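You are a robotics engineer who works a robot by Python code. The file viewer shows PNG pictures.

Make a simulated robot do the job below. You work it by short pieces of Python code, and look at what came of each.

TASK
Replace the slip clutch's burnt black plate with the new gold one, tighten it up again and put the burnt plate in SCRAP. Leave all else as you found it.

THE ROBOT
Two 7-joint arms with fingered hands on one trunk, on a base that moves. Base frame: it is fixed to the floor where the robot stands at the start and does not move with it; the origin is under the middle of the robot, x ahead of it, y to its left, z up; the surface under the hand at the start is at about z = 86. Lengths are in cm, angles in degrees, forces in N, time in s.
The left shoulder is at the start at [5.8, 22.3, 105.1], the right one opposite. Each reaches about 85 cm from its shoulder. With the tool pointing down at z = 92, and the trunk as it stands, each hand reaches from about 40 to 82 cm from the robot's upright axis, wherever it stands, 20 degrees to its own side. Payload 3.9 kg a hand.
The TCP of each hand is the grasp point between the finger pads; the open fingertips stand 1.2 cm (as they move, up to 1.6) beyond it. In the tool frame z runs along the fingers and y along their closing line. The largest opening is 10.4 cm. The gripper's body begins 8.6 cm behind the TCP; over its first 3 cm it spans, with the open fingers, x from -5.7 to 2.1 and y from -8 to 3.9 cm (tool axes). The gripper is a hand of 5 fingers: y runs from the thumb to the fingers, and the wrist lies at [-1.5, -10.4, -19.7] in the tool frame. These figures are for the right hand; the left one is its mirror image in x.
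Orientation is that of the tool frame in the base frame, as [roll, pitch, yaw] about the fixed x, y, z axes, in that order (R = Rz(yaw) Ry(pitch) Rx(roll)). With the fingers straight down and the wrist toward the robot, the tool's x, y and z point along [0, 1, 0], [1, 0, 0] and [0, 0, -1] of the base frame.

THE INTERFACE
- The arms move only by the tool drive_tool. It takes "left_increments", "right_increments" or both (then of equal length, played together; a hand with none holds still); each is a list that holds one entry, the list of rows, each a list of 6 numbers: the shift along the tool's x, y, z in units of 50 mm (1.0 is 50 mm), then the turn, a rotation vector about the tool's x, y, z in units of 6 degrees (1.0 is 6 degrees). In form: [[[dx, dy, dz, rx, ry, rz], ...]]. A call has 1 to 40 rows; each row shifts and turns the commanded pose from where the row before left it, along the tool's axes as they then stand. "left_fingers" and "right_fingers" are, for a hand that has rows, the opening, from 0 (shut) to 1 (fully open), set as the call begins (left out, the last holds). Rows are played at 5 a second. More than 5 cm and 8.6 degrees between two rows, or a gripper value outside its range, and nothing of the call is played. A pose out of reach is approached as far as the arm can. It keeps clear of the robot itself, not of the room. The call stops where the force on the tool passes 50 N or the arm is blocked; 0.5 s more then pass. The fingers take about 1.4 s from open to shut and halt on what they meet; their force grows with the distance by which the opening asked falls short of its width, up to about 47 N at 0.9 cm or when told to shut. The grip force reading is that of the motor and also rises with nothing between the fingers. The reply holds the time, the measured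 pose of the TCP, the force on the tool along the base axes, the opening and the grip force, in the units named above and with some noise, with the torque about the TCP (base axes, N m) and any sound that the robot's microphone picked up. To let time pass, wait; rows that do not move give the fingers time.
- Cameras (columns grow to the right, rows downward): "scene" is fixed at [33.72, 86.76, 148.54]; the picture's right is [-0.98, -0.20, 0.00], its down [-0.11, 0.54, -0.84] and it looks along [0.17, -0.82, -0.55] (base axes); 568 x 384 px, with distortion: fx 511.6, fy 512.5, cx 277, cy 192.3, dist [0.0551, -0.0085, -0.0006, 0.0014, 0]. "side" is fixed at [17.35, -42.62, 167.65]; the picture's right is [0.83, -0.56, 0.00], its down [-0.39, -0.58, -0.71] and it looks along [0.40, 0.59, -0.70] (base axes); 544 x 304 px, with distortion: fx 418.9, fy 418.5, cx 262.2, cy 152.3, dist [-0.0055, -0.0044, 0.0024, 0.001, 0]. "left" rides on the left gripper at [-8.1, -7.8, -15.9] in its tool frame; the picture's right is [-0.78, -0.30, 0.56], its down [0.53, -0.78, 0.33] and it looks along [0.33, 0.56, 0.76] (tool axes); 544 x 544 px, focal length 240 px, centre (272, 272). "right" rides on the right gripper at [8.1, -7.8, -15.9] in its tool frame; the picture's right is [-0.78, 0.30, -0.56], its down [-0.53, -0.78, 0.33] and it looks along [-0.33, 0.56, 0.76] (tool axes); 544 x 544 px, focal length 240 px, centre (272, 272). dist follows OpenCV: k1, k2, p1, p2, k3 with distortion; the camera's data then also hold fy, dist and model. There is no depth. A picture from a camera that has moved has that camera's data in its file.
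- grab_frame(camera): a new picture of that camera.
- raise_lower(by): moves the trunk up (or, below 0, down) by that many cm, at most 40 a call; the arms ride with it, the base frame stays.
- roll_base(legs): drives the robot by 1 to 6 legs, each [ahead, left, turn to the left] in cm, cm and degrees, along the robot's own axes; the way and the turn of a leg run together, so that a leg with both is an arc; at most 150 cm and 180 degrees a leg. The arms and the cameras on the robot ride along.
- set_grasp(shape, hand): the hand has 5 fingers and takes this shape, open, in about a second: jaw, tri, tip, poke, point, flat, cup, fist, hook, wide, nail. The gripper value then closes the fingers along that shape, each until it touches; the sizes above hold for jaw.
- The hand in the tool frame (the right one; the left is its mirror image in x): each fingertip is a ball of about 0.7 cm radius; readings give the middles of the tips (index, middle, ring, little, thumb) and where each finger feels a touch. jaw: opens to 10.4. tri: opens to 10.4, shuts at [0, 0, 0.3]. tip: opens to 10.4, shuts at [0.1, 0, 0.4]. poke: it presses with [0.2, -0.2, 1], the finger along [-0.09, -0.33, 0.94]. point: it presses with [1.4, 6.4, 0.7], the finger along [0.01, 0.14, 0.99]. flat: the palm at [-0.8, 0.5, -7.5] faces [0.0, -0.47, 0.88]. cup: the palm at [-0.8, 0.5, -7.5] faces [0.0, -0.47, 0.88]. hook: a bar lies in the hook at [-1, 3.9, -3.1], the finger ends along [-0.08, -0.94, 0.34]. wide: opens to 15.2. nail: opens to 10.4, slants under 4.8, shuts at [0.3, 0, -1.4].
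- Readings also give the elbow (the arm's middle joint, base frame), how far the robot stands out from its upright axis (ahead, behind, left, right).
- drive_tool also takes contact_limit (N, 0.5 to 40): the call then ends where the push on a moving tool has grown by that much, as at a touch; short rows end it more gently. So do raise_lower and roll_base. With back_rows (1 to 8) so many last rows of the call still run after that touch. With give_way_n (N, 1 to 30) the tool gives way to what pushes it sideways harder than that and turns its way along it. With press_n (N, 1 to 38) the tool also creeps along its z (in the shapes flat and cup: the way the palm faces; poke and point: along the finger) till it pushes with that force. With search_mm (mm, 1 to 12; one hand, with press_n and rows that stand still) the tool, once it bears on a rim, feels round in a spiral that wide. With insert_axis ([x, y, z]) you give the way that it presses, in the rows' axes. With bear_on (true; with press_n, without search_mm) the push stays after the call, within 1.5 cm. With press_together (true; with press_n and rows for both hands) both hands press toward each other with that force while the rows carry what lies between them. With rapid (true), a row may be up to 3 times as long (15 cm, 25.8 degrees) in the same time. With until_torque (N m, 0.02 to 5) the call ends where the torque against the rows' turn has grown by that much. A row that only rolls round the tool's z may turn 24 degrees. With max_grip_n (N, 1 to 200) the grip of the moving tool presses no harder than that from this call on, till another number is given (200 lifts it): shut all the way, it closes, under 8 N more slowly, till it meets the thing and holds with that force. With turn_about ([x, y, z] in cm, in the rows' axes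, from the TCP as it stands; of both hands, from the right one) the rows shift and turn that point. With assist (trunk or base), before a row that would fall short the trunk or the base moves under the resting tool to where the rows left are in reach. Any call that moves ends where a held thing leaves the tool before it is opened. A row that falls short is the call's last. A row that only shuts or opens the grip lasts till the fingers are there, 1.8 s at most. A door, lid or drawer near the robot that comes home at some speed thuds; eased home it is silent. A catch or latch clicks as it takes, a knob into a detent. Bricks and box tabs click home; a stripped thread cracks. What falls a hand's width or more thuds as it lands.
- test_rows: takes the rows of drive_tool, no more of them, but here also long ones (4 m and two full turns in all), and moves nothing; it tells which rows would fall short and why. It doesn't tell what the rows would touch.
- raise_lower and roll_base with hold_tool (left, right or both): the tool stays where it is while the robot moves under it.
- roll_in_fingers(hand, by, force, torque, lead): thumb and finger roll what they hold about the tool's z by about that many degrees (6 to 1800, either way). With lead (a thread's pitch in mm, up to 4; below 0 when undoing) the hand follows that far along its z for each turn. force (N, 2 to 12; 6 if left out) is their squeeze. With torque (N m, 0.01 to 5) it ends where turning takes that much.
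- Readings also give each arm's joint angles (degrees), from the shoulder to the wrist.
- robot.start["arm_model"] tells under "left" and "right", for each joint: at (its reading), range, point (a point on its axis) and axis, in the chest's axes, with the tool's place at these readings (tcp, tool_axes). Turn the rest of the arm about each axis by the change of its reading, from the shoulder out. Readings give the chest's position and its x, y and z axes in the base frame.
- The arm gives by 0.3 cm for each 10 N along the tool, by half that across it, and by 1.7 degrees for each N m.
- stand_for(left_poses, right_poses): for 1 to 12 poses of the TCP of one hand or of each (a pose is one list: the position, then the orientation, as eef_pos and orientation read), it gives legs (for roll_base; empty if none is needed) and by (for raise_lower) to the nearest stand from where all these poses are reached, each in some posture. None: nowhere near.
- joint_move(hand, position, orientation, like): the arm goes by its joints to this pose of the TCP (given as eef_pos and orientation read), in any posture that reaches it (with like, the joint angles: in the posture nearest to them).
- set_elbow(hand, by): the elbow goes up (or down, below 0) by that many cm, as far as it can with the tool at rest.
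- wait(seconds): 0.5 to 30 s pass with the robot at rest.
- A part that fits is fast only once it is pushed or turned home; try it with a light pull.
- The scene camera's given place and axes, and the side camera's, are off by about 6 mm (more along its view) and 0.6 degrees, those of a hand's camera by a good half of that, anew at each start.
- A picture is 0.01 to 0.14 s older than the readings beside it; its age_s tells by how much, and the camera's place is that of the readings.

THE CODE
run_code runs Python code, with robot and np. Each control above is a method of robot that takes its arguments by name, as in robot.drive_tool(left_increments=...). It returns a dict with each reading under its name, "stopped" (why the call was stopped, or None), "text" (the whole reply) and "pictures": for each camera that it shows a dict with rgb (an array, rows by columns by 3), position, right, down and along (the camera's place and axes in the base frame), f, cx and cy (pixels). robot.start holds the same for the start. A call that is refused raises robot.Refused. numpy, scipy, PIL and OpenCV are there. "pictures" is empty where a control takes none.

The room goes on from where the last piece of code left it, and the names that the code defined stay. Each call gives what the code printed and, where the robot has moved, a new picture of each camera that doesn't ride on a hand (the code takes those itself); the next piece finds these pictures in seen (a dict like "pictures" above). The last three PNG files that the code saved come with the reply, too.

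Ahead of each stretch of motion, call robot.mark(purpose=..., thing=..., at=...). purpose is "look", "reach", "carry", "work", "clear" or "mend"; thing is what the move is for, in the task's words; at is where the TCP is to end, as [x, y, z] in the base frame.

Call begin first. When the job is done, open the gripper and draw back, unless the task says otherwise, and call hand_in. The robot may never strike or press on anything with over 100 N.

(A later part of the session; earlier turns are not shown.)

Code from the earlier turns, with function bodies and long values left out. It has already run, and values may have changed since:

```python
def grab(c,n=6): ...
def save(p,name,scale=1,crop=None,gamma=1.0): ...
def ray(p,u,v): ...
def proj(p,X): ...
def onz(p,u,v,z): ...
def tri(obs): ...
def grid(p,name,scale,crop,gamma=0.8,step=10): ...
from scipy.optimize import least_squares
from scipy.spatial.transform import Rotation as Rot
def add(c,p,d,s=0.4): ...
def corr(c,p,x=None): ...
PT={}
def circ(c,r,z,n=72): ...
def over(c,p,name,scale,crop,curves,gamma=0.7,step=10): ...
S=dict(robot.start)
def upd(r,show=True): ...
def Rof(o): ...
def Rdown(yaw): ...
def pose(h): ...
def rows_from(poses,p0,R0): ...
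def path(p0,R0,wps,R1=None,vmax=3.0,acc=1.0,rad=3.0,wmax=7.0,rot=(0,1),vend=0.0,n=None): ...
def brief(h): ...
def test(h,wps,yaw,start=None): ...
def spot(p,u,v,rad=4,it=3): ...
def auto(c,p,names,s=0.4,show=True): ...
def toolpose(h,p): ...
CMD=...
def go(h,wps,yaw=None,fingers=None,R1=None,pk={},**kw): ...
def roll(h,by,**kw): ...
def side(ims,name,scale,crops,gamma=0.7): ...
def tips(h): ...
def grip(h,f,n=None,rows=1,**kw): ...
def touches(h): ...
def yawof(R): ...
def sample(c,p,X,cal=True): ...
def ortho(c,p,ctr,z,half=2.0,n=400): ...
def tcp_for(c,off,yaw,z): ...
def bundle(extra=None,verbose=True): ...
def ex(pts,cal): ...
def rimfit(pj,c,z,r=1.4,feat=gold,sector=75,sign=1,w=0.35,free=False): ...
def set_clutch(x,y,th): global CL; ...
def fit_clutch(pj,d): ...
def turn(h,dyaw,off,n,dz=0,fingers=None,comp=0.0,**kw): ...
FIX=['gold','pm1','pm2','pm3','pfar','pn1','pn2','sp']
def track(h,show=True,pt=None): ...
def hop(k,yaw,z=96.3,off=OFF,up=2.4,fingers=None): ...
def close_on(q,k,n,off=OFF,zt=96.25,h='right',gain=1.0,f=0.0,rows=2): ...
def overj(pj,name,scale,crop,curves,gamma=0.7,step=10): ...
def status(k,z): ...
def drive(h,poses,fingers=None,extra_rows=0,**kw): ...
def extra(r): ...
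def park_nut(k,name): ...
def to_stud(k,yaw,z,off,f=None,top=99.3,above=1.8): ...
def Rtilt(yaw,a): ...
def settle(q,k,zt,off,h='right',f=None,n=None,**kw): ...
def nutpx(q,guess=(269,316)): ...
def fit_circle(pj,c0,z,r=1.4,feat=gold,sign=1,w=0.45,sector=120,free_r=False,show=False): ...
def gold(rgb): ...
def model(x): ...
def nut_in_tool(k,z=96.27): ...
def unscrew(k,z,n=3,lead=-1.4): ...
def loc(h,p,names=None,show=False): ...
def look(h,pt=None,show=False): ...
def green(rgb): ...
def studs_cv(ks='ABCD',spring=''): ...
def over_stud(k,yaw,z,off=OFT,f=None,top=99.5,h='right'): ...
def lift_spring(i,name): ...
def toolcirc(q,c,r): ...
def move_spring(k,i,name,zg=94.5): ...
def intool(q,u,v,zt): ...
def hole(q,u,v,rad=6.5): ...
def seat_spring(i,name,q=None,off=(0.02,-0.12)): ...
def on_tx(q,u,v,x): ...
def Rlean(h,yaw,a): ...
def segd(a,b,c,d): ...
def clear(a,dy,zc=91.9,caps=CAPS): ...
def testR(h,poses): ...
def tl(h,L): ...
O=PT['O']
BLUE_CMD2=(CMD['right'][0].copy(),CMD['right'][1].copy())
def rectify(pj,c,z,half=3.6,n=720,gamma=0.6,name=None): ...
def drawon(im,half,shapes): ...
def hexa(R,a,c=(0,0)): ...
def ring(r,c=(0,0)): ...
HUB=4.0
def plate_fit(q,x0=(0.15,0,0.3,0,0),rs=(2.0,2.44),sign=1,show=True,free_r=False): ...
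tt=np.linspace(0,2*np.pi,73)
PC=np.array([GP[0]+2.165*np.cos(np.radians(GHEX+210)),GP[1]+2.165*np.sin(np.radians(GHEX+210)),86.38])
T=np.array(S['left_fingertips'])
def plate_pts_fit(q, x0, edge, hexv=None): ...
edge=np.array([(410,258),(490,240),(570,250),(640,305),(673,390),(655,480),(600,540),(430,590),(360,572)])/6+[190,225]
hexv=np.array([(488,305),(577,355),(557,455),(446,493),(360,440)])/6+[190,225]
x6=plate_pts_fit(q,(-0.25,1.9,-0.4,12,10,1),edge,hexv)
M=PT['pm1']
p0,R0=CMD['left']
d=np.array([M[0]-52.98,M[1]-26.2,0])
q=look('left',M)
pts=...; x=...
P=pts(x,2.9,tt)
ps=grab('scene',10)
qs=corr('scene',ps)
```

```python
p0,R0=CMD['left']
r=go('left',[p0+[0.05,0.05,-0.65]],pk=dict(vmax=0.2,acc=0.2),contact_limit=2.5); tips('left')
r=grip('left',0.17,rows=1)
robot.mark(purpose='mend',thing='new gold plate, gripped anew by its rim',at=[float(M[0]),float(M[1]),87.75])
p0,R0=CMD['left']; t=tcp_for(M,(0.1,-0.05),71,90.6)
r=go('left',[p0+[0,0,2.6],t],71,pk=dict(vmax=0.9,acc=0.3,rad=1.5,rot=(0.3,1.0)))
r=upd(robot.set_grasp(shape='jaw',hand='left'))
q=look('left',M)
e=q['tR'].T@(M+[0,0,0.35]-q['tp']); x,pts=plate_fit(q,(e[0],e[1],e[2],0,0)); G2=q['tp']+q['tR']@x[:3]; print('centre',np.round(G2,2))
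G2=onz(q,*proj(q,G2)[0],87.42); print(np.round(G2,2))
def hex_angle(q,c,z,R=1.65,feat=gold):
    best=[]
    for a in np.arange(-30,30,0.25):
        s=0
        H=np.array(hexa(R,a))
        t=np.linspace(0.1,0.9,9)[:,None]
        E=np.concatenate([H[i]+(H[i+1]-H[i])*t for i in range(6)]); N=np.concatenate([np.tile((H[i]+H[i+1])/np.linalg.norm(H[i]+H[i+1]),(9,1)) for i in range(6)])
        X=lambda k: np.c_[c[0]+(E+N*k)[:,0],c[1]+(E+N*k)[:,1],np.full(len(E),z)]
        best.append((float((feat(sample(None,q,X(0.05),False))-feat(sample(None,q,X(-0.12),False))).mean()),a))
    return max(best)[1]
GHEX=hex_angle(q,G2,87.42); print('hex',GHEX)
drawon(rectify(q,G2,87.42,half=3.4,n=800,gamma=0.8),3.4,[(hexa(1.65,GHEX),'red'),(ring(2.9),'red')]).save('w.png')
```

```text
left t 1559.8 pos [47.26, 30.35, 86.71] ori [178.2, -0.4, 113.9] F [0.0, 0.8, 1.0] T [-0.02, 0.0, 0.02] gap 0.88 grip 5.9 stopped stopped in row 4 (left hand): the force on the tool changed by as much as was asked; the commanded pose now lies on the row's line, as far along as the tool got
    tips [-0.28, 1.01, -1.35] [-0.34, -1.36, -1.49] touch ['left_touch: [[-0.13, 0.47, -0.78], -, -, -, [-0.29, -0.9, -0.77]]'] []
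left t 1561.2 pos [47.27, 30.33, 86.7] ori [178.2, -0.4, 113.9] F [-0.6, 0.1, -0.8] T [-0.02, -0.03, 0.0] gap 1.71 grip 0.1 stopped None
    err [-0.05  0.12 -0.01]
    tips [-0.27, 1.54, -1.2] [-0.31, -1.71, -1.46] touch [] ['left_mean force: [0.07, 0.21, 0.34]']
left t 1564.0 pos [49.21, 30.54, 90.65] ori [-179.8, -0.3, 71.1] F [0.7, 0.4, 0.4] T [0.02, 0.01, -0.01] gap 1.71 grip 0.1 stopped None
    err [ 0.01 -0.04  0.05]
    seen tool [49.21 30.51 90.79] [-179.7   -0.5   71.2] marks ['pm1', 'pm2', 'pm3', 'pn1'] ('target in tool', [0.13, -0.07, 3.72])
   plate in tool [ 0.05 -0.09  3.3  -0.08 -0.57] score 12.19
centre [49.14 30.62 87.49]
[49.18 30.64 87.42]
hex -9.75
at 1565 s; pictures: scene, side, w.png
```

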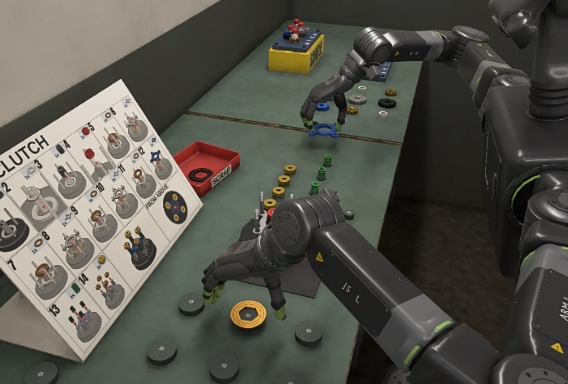

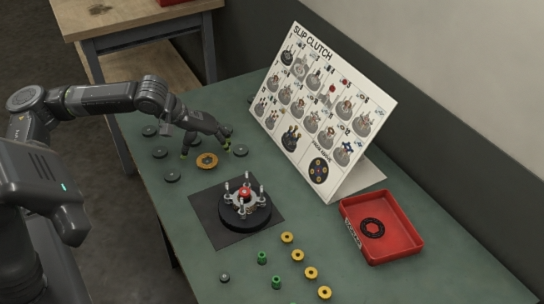

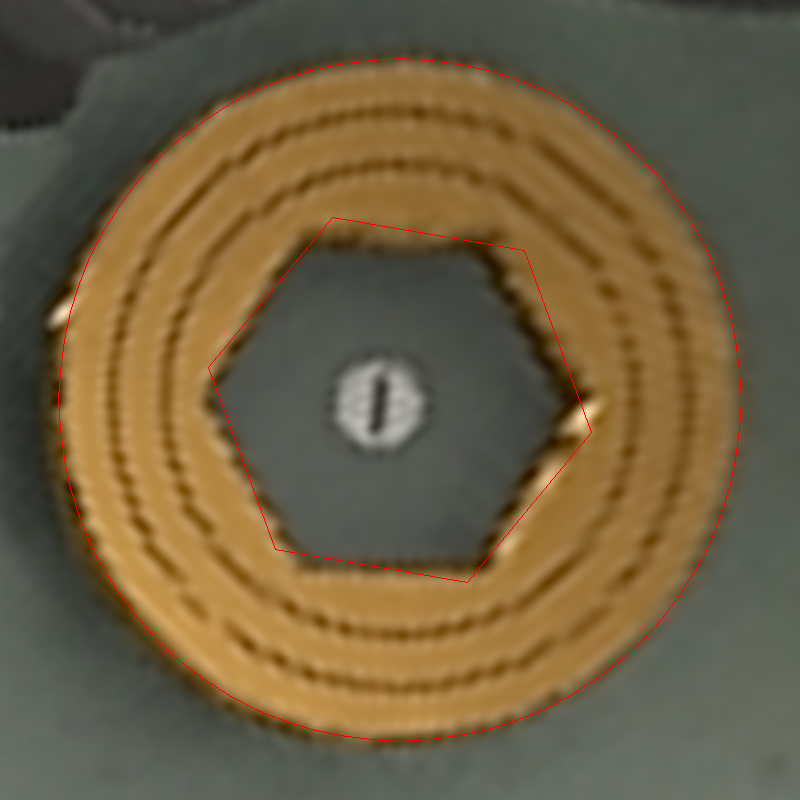

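```python
GHEX=0.2; YK=CL[2]+45-14; YG=YK-(HUB-GHEX)
G2=q['tp']+q['tR']@x[:3]
p0,R0=CMD['left']
tgt=tcp_for(G2,(0.08,-0.1),YG,G2[2]+0.36)
R1=Rdown(YG)@Rot.from_euler('x',-0.8,degrees=True).as_matrix()
r=go('left',[p0+tgt-q['tp']],R1=R1,fingers=0.68,pk=dict(vmax=0.5,acc=0.25),contact_limit=4); print(S['left_fingertips'])
q=look('left',G2); x,pts=plate_fit(q,(0.08,-0.1,0.36,0.6,-0.6))
overj(q,'l.png',6,(190,235,350,400),[(pts(x,2.9,tt),'red')])
```

```text
left t 1568.9 pos [49.04, 30.73, 87.66] ori [179.4, -0.3, 76.6] F [-0.3, 0.3, 0.4] T [0.02, 0.01, 0.0] gap 7.25 grip 0.0 stopped None
    err [-0.16  0.14 -0.  ]
[[-0.66, 4.22, 0.35], [1.14, 4.34, 0.43], [2.71, 4.28, 0.0], [4.28, 4.43, -1.3], [-0.08, -4.34, 0.35]]
    seen tool [49.13 30.55 87.85] [179.4  -0.3  76.5] marks ['pm1', 'pm2', 'pn1'] ('target in tool', [0.07, -0.02, 0.36])
   plate in tool [ 0.06 -0.03  0.35  0.54 -0.49] score 11.71
at 1569 s; pictures: scene, side, l.png
```

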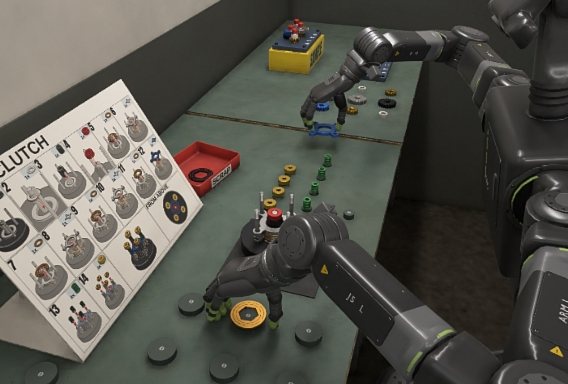

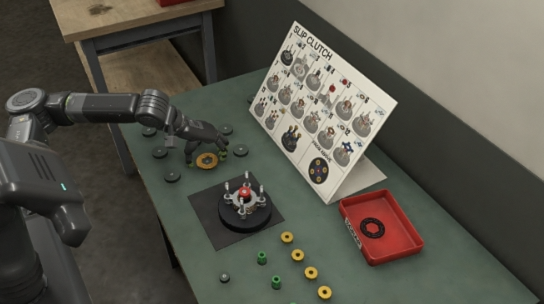

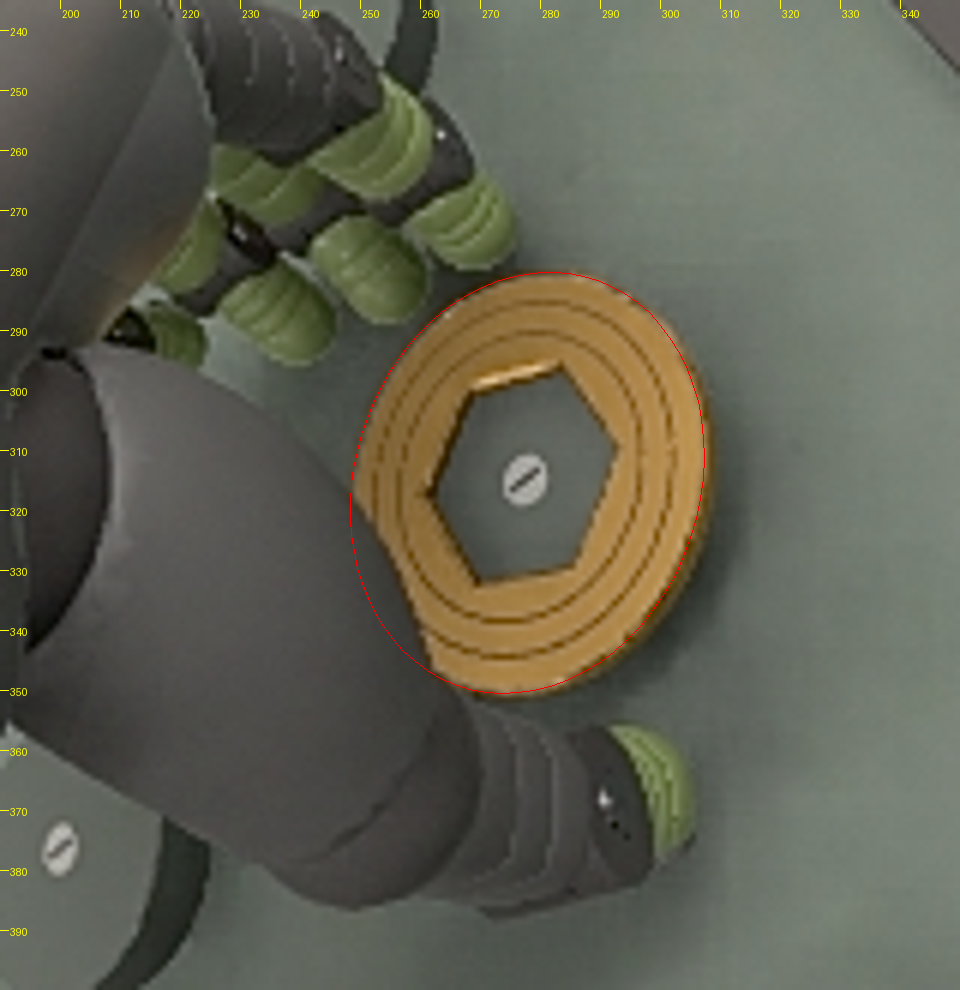

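```python
r=grip('left',0.445,10,rows=3); print(S['left_fingertips'])
q=look('left',G2); x,pts=plate_fit(q,(0.08,-0.1,0.36,0.6,-0.6))
robot.mark(purpose='carry',thing='new gold plate onto the hub',at=[float(O[0]),float(O[1]),92.2])
p0,R0=CMD['left']
r=go('left',[p0+[0,0,1.5]],pk=dict(vmax=0.3,acc=0.15,vend=0.1),contact_limit=6); tips('left')
q=look('left',G2); x,pts=plate_fit(q,(0.08,-0.1,0.36,0.6,-0.6))
overj(q,'l.png',6,(190,235,350,400),[(pts(x,2.9,tt),'red')])
```

```text
left t 1570.3 pos [49.03, 30.73, 87.64] ori [179.4, -0.3, 76.6] F [-0.3, 0.8, 0.2] T [-0.01, 0.02, 0.03] gap 5.11 grip 9.9 stopped None
    err [-0.17  0.14 -0.02]
    tips [-0.67, 3.47, 0.44] [0.06, -3.31, 0.36] touch ['left_touch: [[-0.38, 2.92, 0.4], [0.88, 2.8, 0.38], -, -, [0.16, -2.76, 0.31]]'] ['left_mean force: [-0.04, 0.24, -0.28]']
[[-0.67, 3.47, 0.44], [1.15, 3.26, 0.4], [2.64, 2.67, -0.02], [4.21, 3.02, -1.18], [0.06, -3.31, 0.36]]
    seen tool [49.17 30.55 87.8 ] [179.4  -0.4  76.5] marks ['pm1', 'pm2'] ('target in tool', [0.05, -0.05, 0.3])
   plate in tool [ 0.12 -0.02  0.34  0.77  0.19] score 10.9
left t 1572.1 pos [49.1, 30.63, 89.23] ori [179.4, -0.3, 76.6] F [0.1, -1.0, -1.3] T [0.0, -0.05, 0.0] gap 5.07 grip 9.6 stopped None
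    err [-0.1   0.04  0.07]
    tips [-0.67, 3.47, 0.44] [0.06, -3.31, 0.36] touch ['left_touch: [[-0.43, 2.95, 0.47], [0.94, 2.78, 0.42], -, -, [0.09, -2.8, 0.26]]'] []
    seen tool [49.17 30.46 89.34] [179.5  -0.3  76.3] marks ['pm1', 'pm2', 'pn1'] ('target in tool', [0.13, -0.09, 1.85])
   plate in tool [ 0.11 -0.01  0.34  0.91  0.58] score 11.31
at 1572 s; pictures: scene, side, l.png
```

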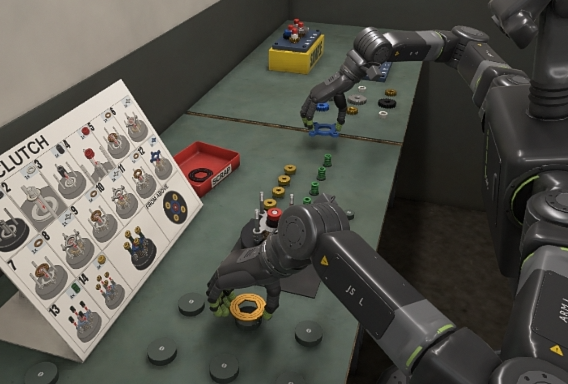

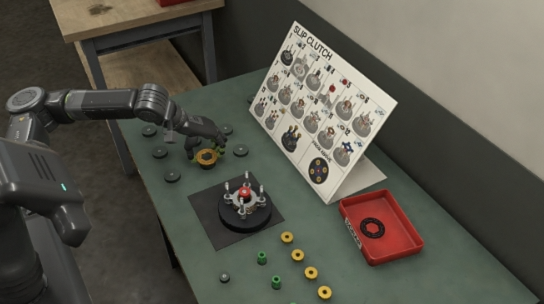

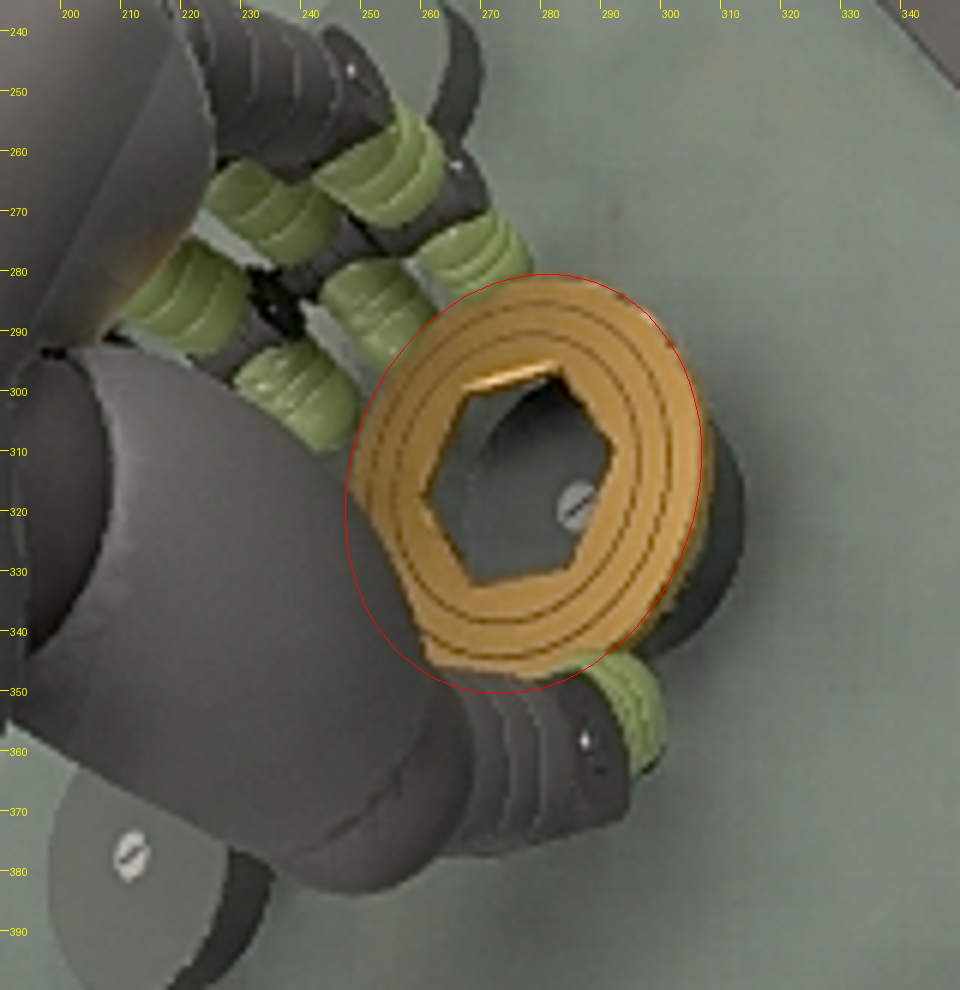

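```python
XG=x.copy(); YK=79.9
RK=Rdown(YK)@Rot.from_euler('x',-0.8,degrees=True).as_matrix()
t=tcp_for(O,XG[:2],YK,97.7)
r=go('left',[[49.1,25,93.5],[t[0],19.5,98.6],[t[0],t[1],98.6],t],R1=RK,pk=dict(vmax=1.1,acc=0.2,rad=3.0,rot=(0.1,0.8)),extra_rows=1); tips('left')
q=look('left',O); x,pts=plate_fit(q,XG); QG3=q
overj(q,'l.png',5,(190,235,380,410),[(PT[k],'red') for k in 'ABCDO']+[(pts(x,2.9,tt),'cyan')])
```

```text
left t 1577.9 pos [48.95, 10.96, 97.79] ori [179.6, -0.2, 80.2] F [0.4, 0.0, -0.7] T [0.03, -0.05, -0.02] gap 4.93 grip 10.1 stopped None
    err [-0.01 -0.28  0.09]
    tips [-0.67, 3.47, 0.44] [0.06, -3.31, 0.36] touch ['left_touch: [[-0.5, 2.89, 0.39], [0.75, 2.81, 0.35], -, -, [0.01, -2.77, 0.29]]'] []
    seen tool [49.06 10.99 97.85] [179.6  -0.3  79.9] marks ['pm1', 'pm2'] ('target in tool', [0.31, -0.19, 4.12])
   plate in tool [ 0.09 -0.03  0.41  0.48 -2.07] score 10.51
at 1578 s; pictures: scene, side, l.png
```

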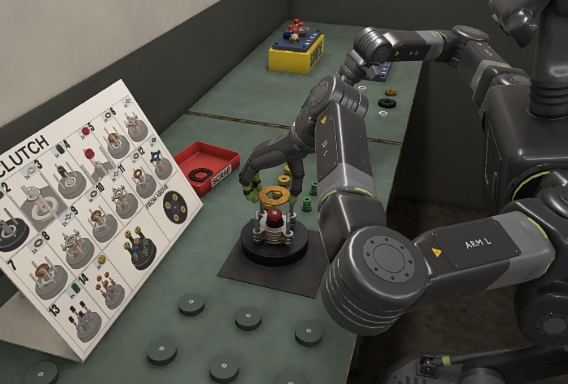

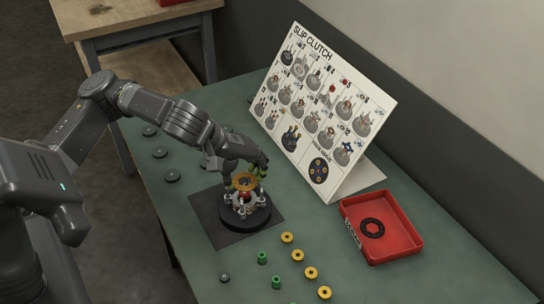

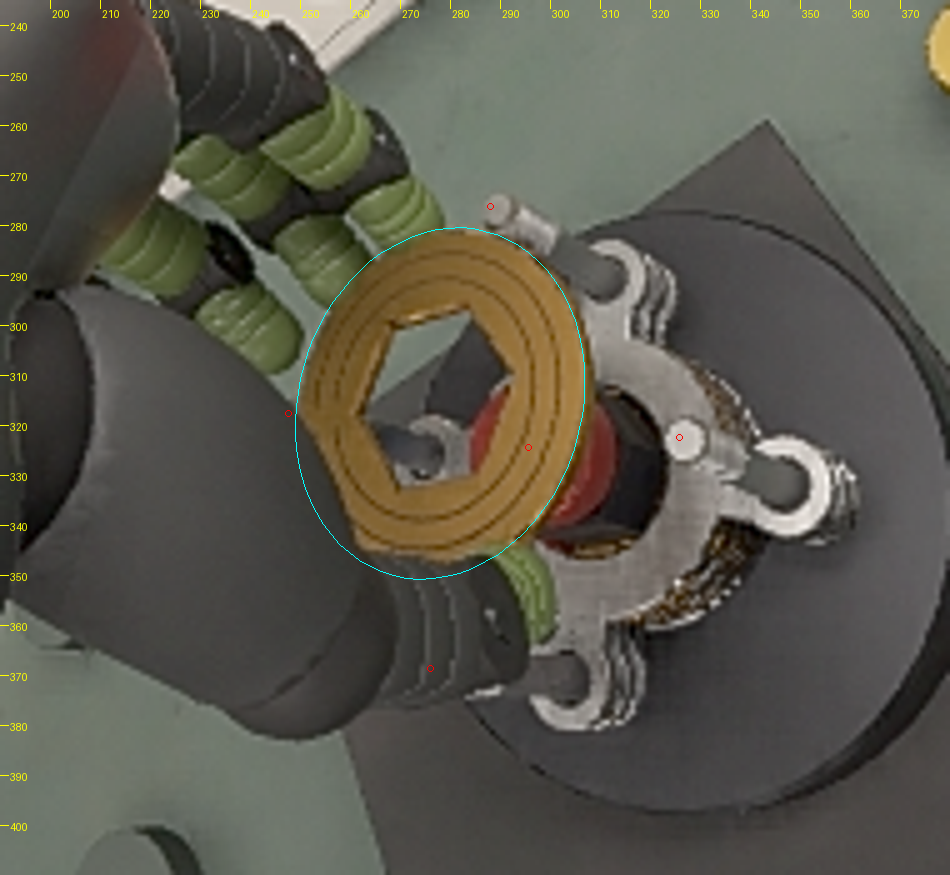

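```python
p0,R0=CMD['left']
d=R0@np.array([0.19,-0.22,0]); d[2]=0
r=go('left',[p0+d+[0,0,-0.6],p0+d+[0,0,-2.95]],pk=dict(vmax=0.35,acc=0.2,rad=0.4),contact_limit=3); tips('left')
q=look('left',O); x,pts=plate_fit(q,XG); QG4=q
def red(a): return a[...,0]-(a[...,1]+a[...,2])/2
overj(q,'l.png',7,(225,255,355,375),[(PT[k],'red') for k in 'ABCDO']+[(pts(x,2.9,tt),'cyan'),(circ(O,1.37,93.65),'yellow'),(circ(O,0.55,93.73),'yellow')])
```

```text
left t 1580.4 pos [48.76, 11.35, 94.89] ori [179.6, -0.3, 80.1] F [0.8, -1.0, 0.4] T [0.03, 0.0, -0.08] gap 4.93 grip 10.2 stopped None
    err [-0.02 -0.11  0.14]
    tips [-0.67, 3.47, 0.44] [0.06, -3.31, 0.36] touch ['left_touch: [[-0.53, 2.89, 0.4], [0.94, 2.79, 0.43], [3.07, 2.42, 0.03], -, [-0.01, -2.73, 0.3]]'] []
    seen tool [48.86 11.25 94.94] [179.6  -0.3  79.8] marks ['pm1', 'pm2'] ('target in tool', [0.11, 0.08, 1.21])
   plate in tool [ 0.09 -0.03  0.39  0.47 -1.75] score 10.46
at 1580 s; pictures: scene, side, l.png
```

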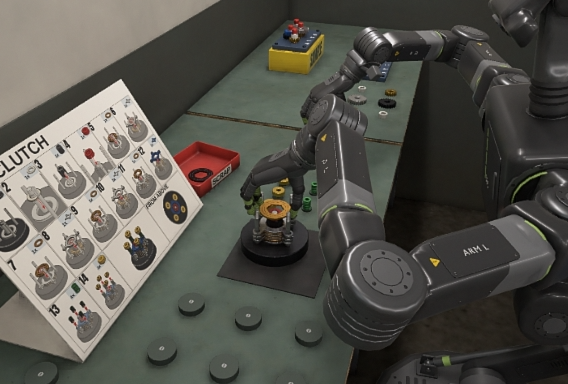

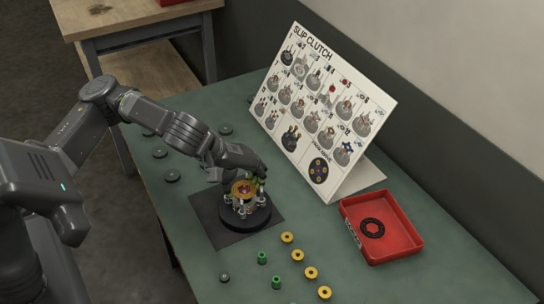

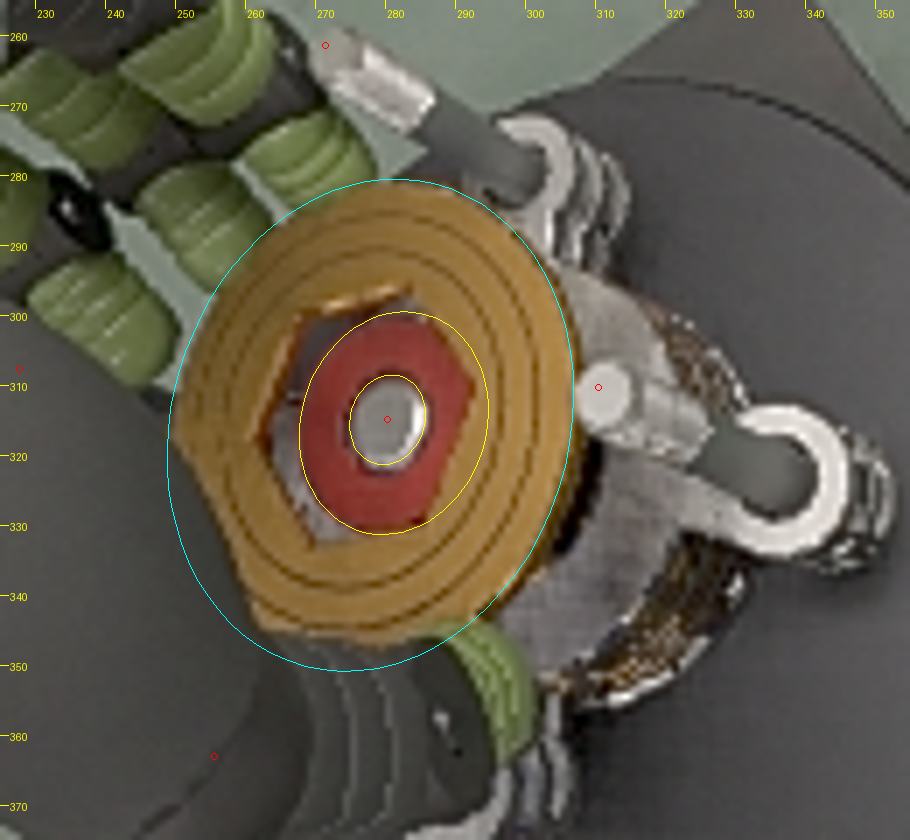

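```python
p0,R0=CMD['left']
d=R0@np.array([0.04,0.05,0]); d[2]=0
r=go('left',[p0+d+[0,0,-0.25],p0+d+[0,0,-2.75]],pk=dict(vmax=0.2,acc=0.15,rad=0.2),contact_limit=3); tips('left')
q=look('left',O); x,pts=plate_fit(q,XG); QG5=q; print('plate top',np.round(q['tp']+q['tR']@x[:3],2))
overj(q,'l.png',7,(225,255,355,375),[(PT[k],'red') for k in 'ABCDO']+[(pts(x,2.9,tt),'cyan')])
ps=grab('scene',10); qs=corr('scene',ps)
overj(qs,'s.png',12,(230,180,315,255),[(circ(O,2.9,91.8),'cyan')],gamma=0.55)
```

```text
left t 1584.0 pos [49.04, 11.35, 92.38] ori [179.5, -0.3, 80.0] F [0.7, -1.5, 1.1] T [0.03, -0.06, 0.0] gap 4.96 grip 10.3 stopped stopped in row 15 (left hand): the force on the tool changed by as much as was asked; the commanded pose now lies on the row's line, as far along as the tool got
    tips [-0.67, 3.47, 0.44] [0.06, -3.31, 0.36] touch ['left_touch: [[-0.55, 2.9, 0.42], [0.9, 2.75, 0.41], [3.13, 2.64, 0.57], -, [-0.02, -2.75, 0.3]]'] []
    seen tool [49.05 11.24 92.42] [179.5  -0.4  80. ] marks ['pm1'] ('target in tool', [0.1, -0.09, -1.31])
   plate in tool [ 0.09 -0.06  0.37  0.75 -2.37] score 7.69
plate top [49.01 11.35 92.05]
at 1584 s; pictures: scene, side, l.png, s.png
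```

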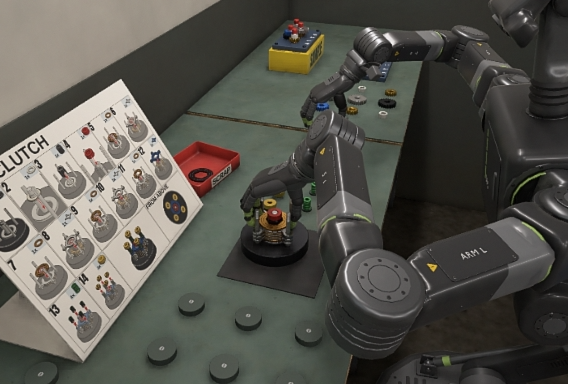

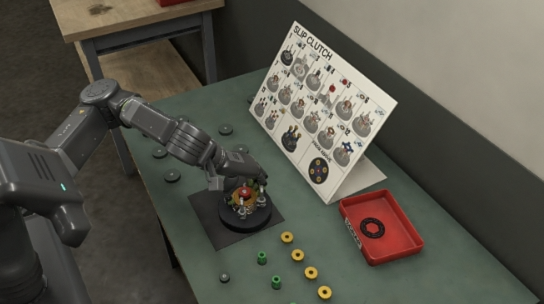

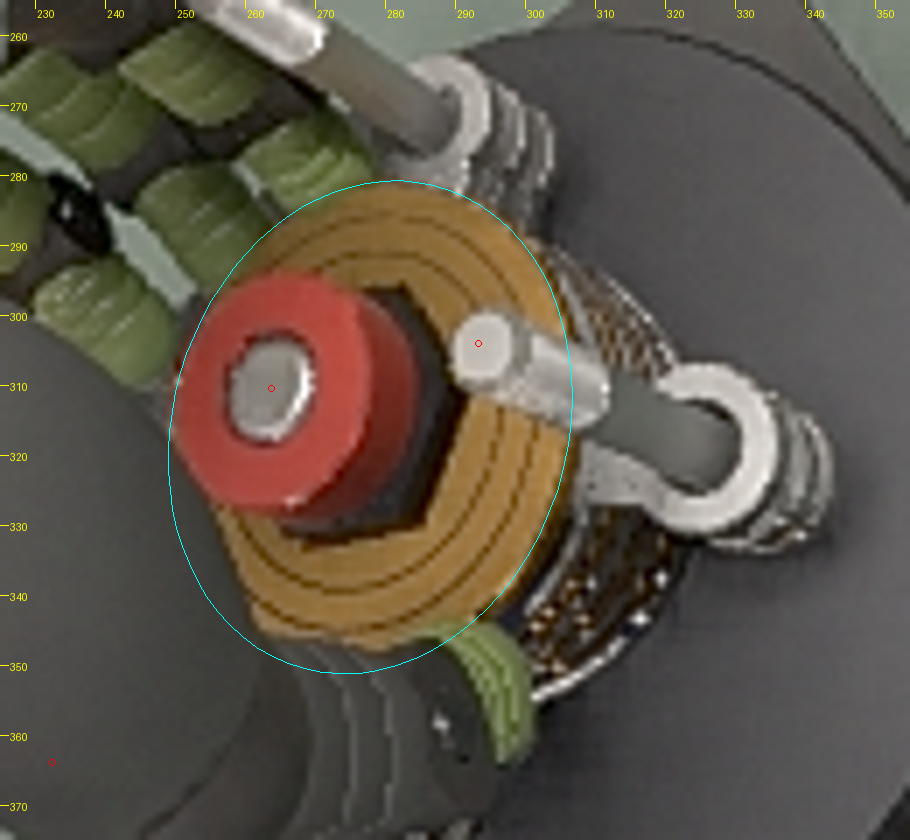

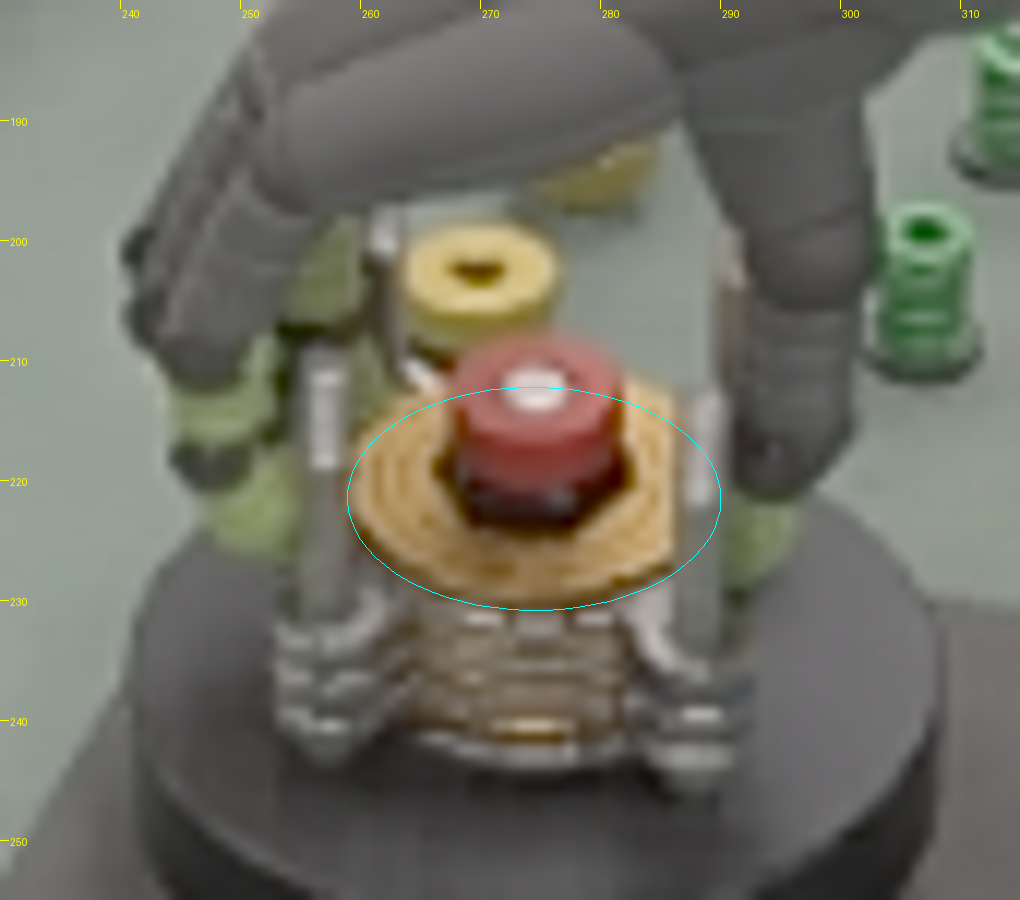

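```python
robot.mark(purpose='clear',thing='new gold plate on the hub',at=[45.0,36.0,98.0])
r=grip('left',0.66,rows=1)
q=look('left',O); x,pts=plate_fit(q,(0.1,-0.08,0.6,0.5,-0.4)); print('plate top',np.round(q['tp']+q['tR']@x[:3],2), 'tilt',np.round(np.degrees((q['tR']@Rot.from_euler('xy',x[3:5],degrees=True).as_matrix())[:2,2]),1))
overj(q,'l.png',7,(225,255,355,375),[(circ(O,2.9,91.8),'cyan')])
p0,R0=CMD['left']
r=go('left',[p0+[0,0,5.4]],pk=dict(vmax=0.5,acc=0.3,vend=0.5),contact_limit=6)
if not r['stopped']:
    p0,R0=CMD['left']
    r=go('left',[p0+[0,0,2.5],[45,36,98.5]],65,pk=dict(vmax=3,acc=0.6,rad=2.3,rot=(0.15,0.95)))
pl=grab('left',6); ql,tp,tR=loc('left',pl,FIX); ql['rgb']=pl['rgb']
u,v=proj(ql,O)[0].astype(int); print(u,v)
overj(ql,'l2.png',8,(u-60,v-60,u+60,v+60),[(PT[k],'red') for k in 'ABCDO']+[(circ(O,2.9,91.8),'cyan')],gamma=0.6)
QB4=look('right'); overj(QB4,'r.png',5,(170,230,350,410),[]); print(S['right_grasp_force'])
```

```text
left t 1585.2 pos [48.84, 11.37, 92.28] ori [179.6, -0.2, 80.2] F [-0.6, 0.7, 0.1] T [0.02, 0.01, -0.01] gap 6.94 grip 0.0 stopped None
    err [ 0.   -0.12 -0.1 ]
    tips [-0.65, 4.18, 0.44] [-0.08, -4.24, 0.24] touch [] ['left_mean force: [-0.02, -0.14, 0.63]']
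    seen tool [48.99 11.19 92.39] [179.6  -0.3  80. ] marks ['pm1'] ('target in tool', [0.17, -0.04, -1.34])
   plate in tool [ 0.04 -0.1   0.48  0.63 -0.43] score 6.91
plate top [48.9  11.25 91.9 ] tilt [-0.3 -0.1]
left t 1588.8 pos [48.9, 11.45, 97.86] ori [179.6, -0.2, 80.2] F [-0.3, 0.4, -0.1] T [0.06, 0.02, 0.0] gap 7.0 grip 0.0 stopped None
    err [ 0.06 -0.04  0.08]
left t 1592.5 pos [45.02, 35.91, 98.62] ori [-179.8, -0.2, 65.2] F [-0.8, 1.1, 1.1] T [0.01, 0.02, -0.01] gap 7.0 grip 0.0 stopped None
    err [ 0.02 -0.09  0.12]
418 103
    seen tool [ 45.1  -30.94  91.07] [1.797e+02 1.000e-01 1.073e+02] marks [] 
14.9
at 1593 s; pictures: scene, side, l.png, l2.png, r.png
```

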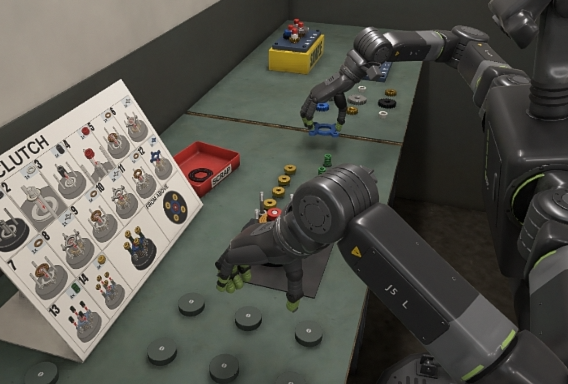

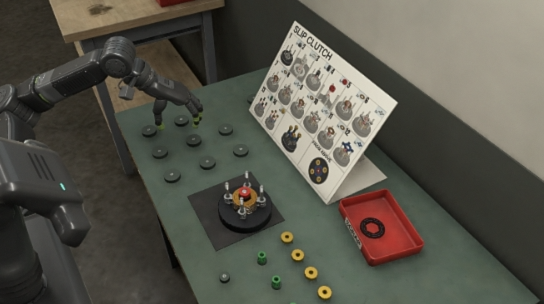

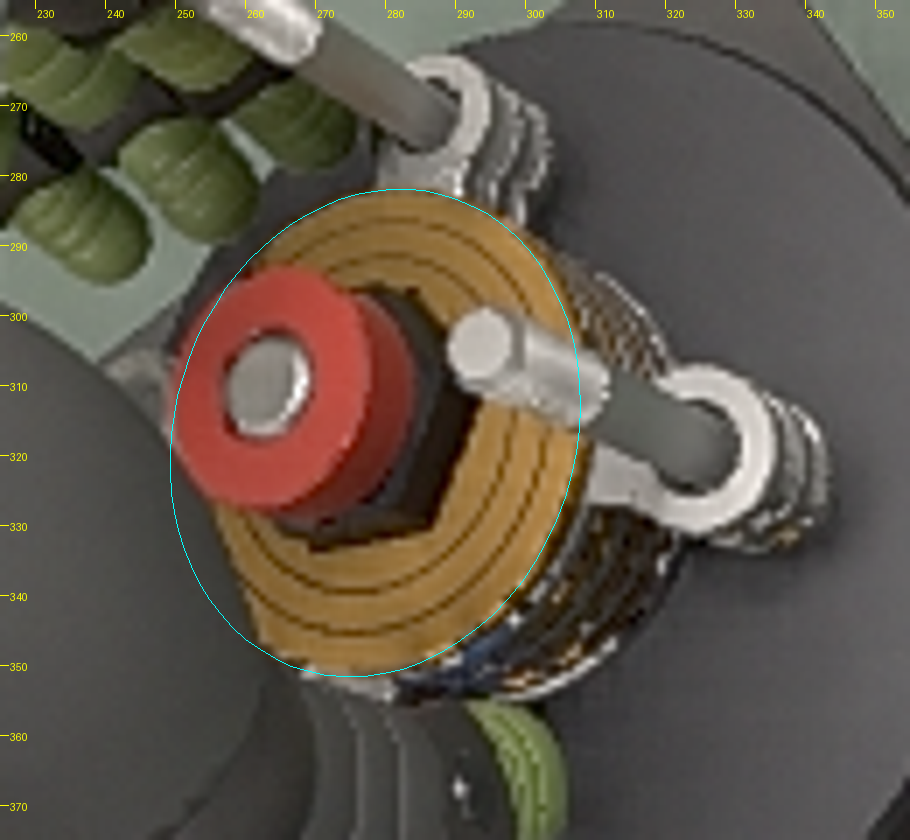

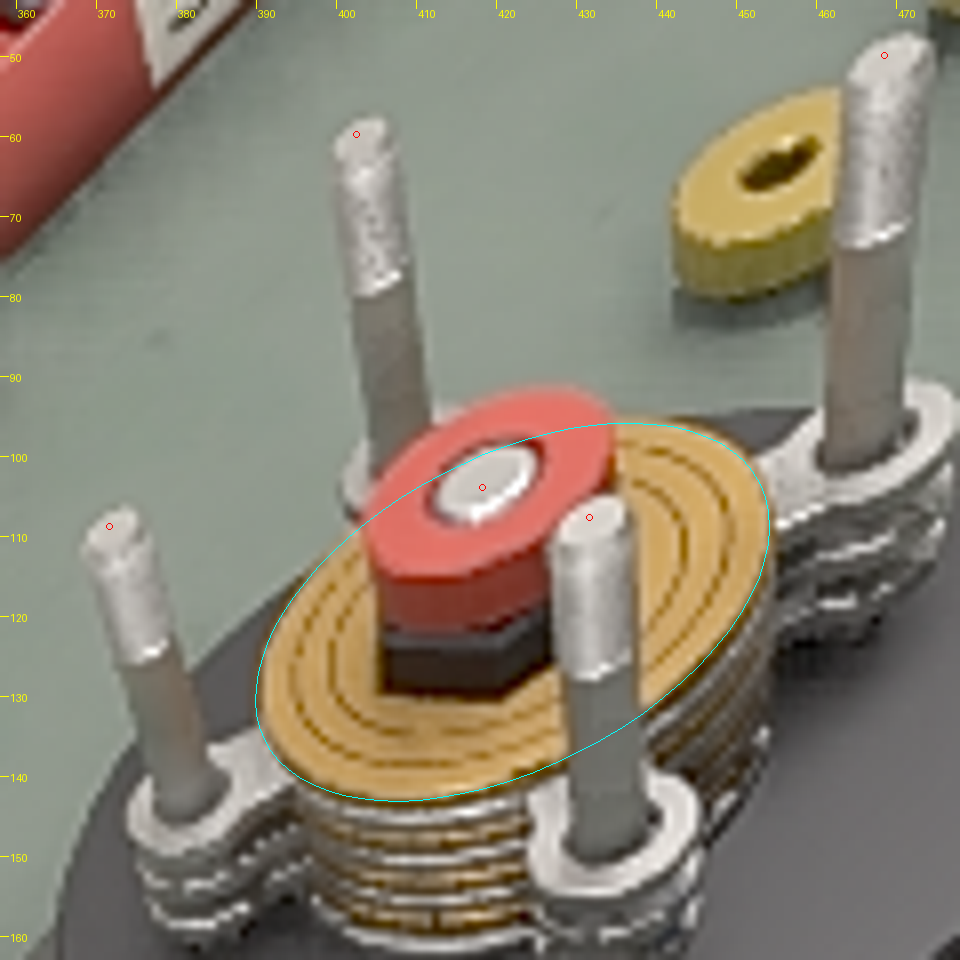

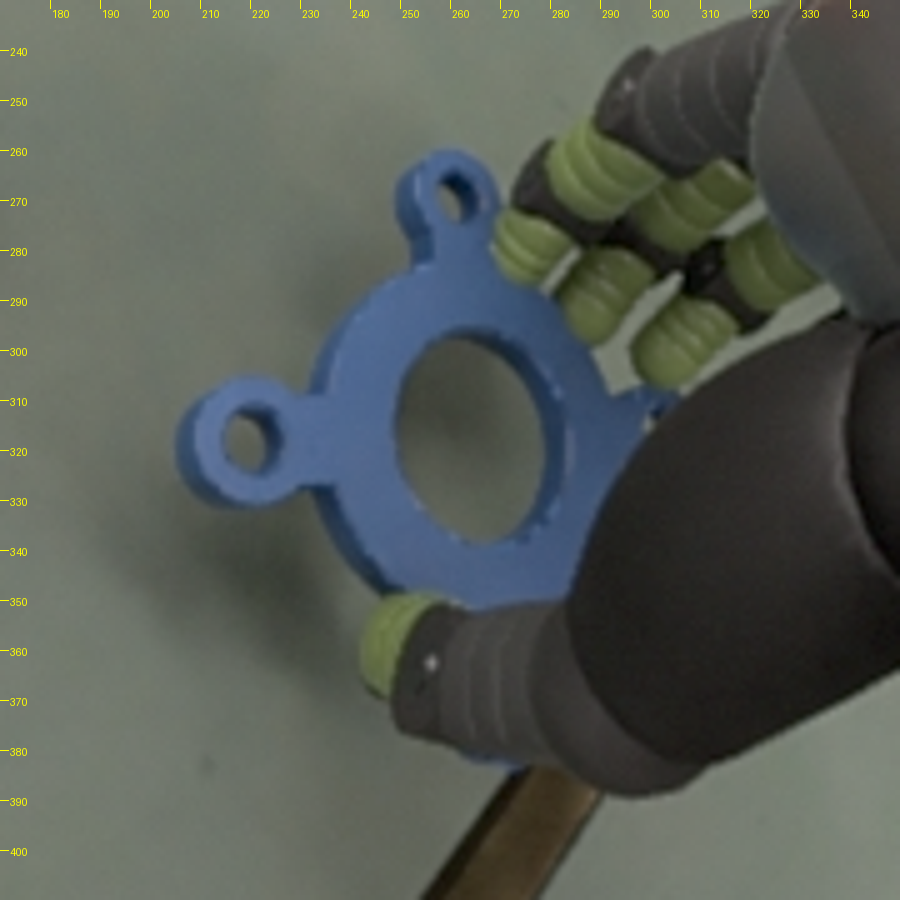

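```python
QL_gold=ql
robot.mark(purpose='carry',thing='blue pressure plate back on the studs',at=[float(O[0]),float(O[1]),92.8])
t=BLUE_CMD2[0]+[-0.05,-0.1,0.2]
r=go('right',[[45.3,-27,96.5],[48.5,2,99.5],[t[0],t[1],99.3],t],R1=BLUE_CMD2[1],pk=dict(vmax=2.0,acc=0.3,rad=4.0),extra_rows=1); tips('right')
q=look('right',O); ql=look('left')
overj(q,'r.png',5,(170,230,350,410),[(PT[k],'red') for k in 'ABCDO'])
overj(ql,'l.png',7,(350,10,500,170),[(PT[k],'red') for k in 'ABCDO'])
```

```text
right t 1599.6 pos [48.88, 11.18, 97.64] ori [179.8, 0.2, 107.4] F [0.1, -0.6, -1.4] T [0.04, 0.01, 0.0] gap 4.85 grip 13.9 stopped None
    err [-0.21 -0.1   0.14]
    tips [0.7, 3.2, 0.4] [0.05, -3.35, 0.29] touch ['right_touch: [[0.73, 2.76, 0.39], [-0.93, 2.56, 0.23], [-2.99, 2.7, 0.33], -, [0.12, -2.85, 0.26]]'] []
    seen tool [48.93 11.21 97.54] [179.8   0.2 107.4] marks ['gold', 'pm1', 'pfar'] ('target in tool', [0.14, 0.06, 3.81])
    seen tool [45.05 35.83 98.64] [-179.7   -0.2   65.1] marks ['gold', 'pm1', 'pm2', 'pm3', 'pn1', 'pn2']
at 1600 s; pictures: scene, side, r.png, l.png
```

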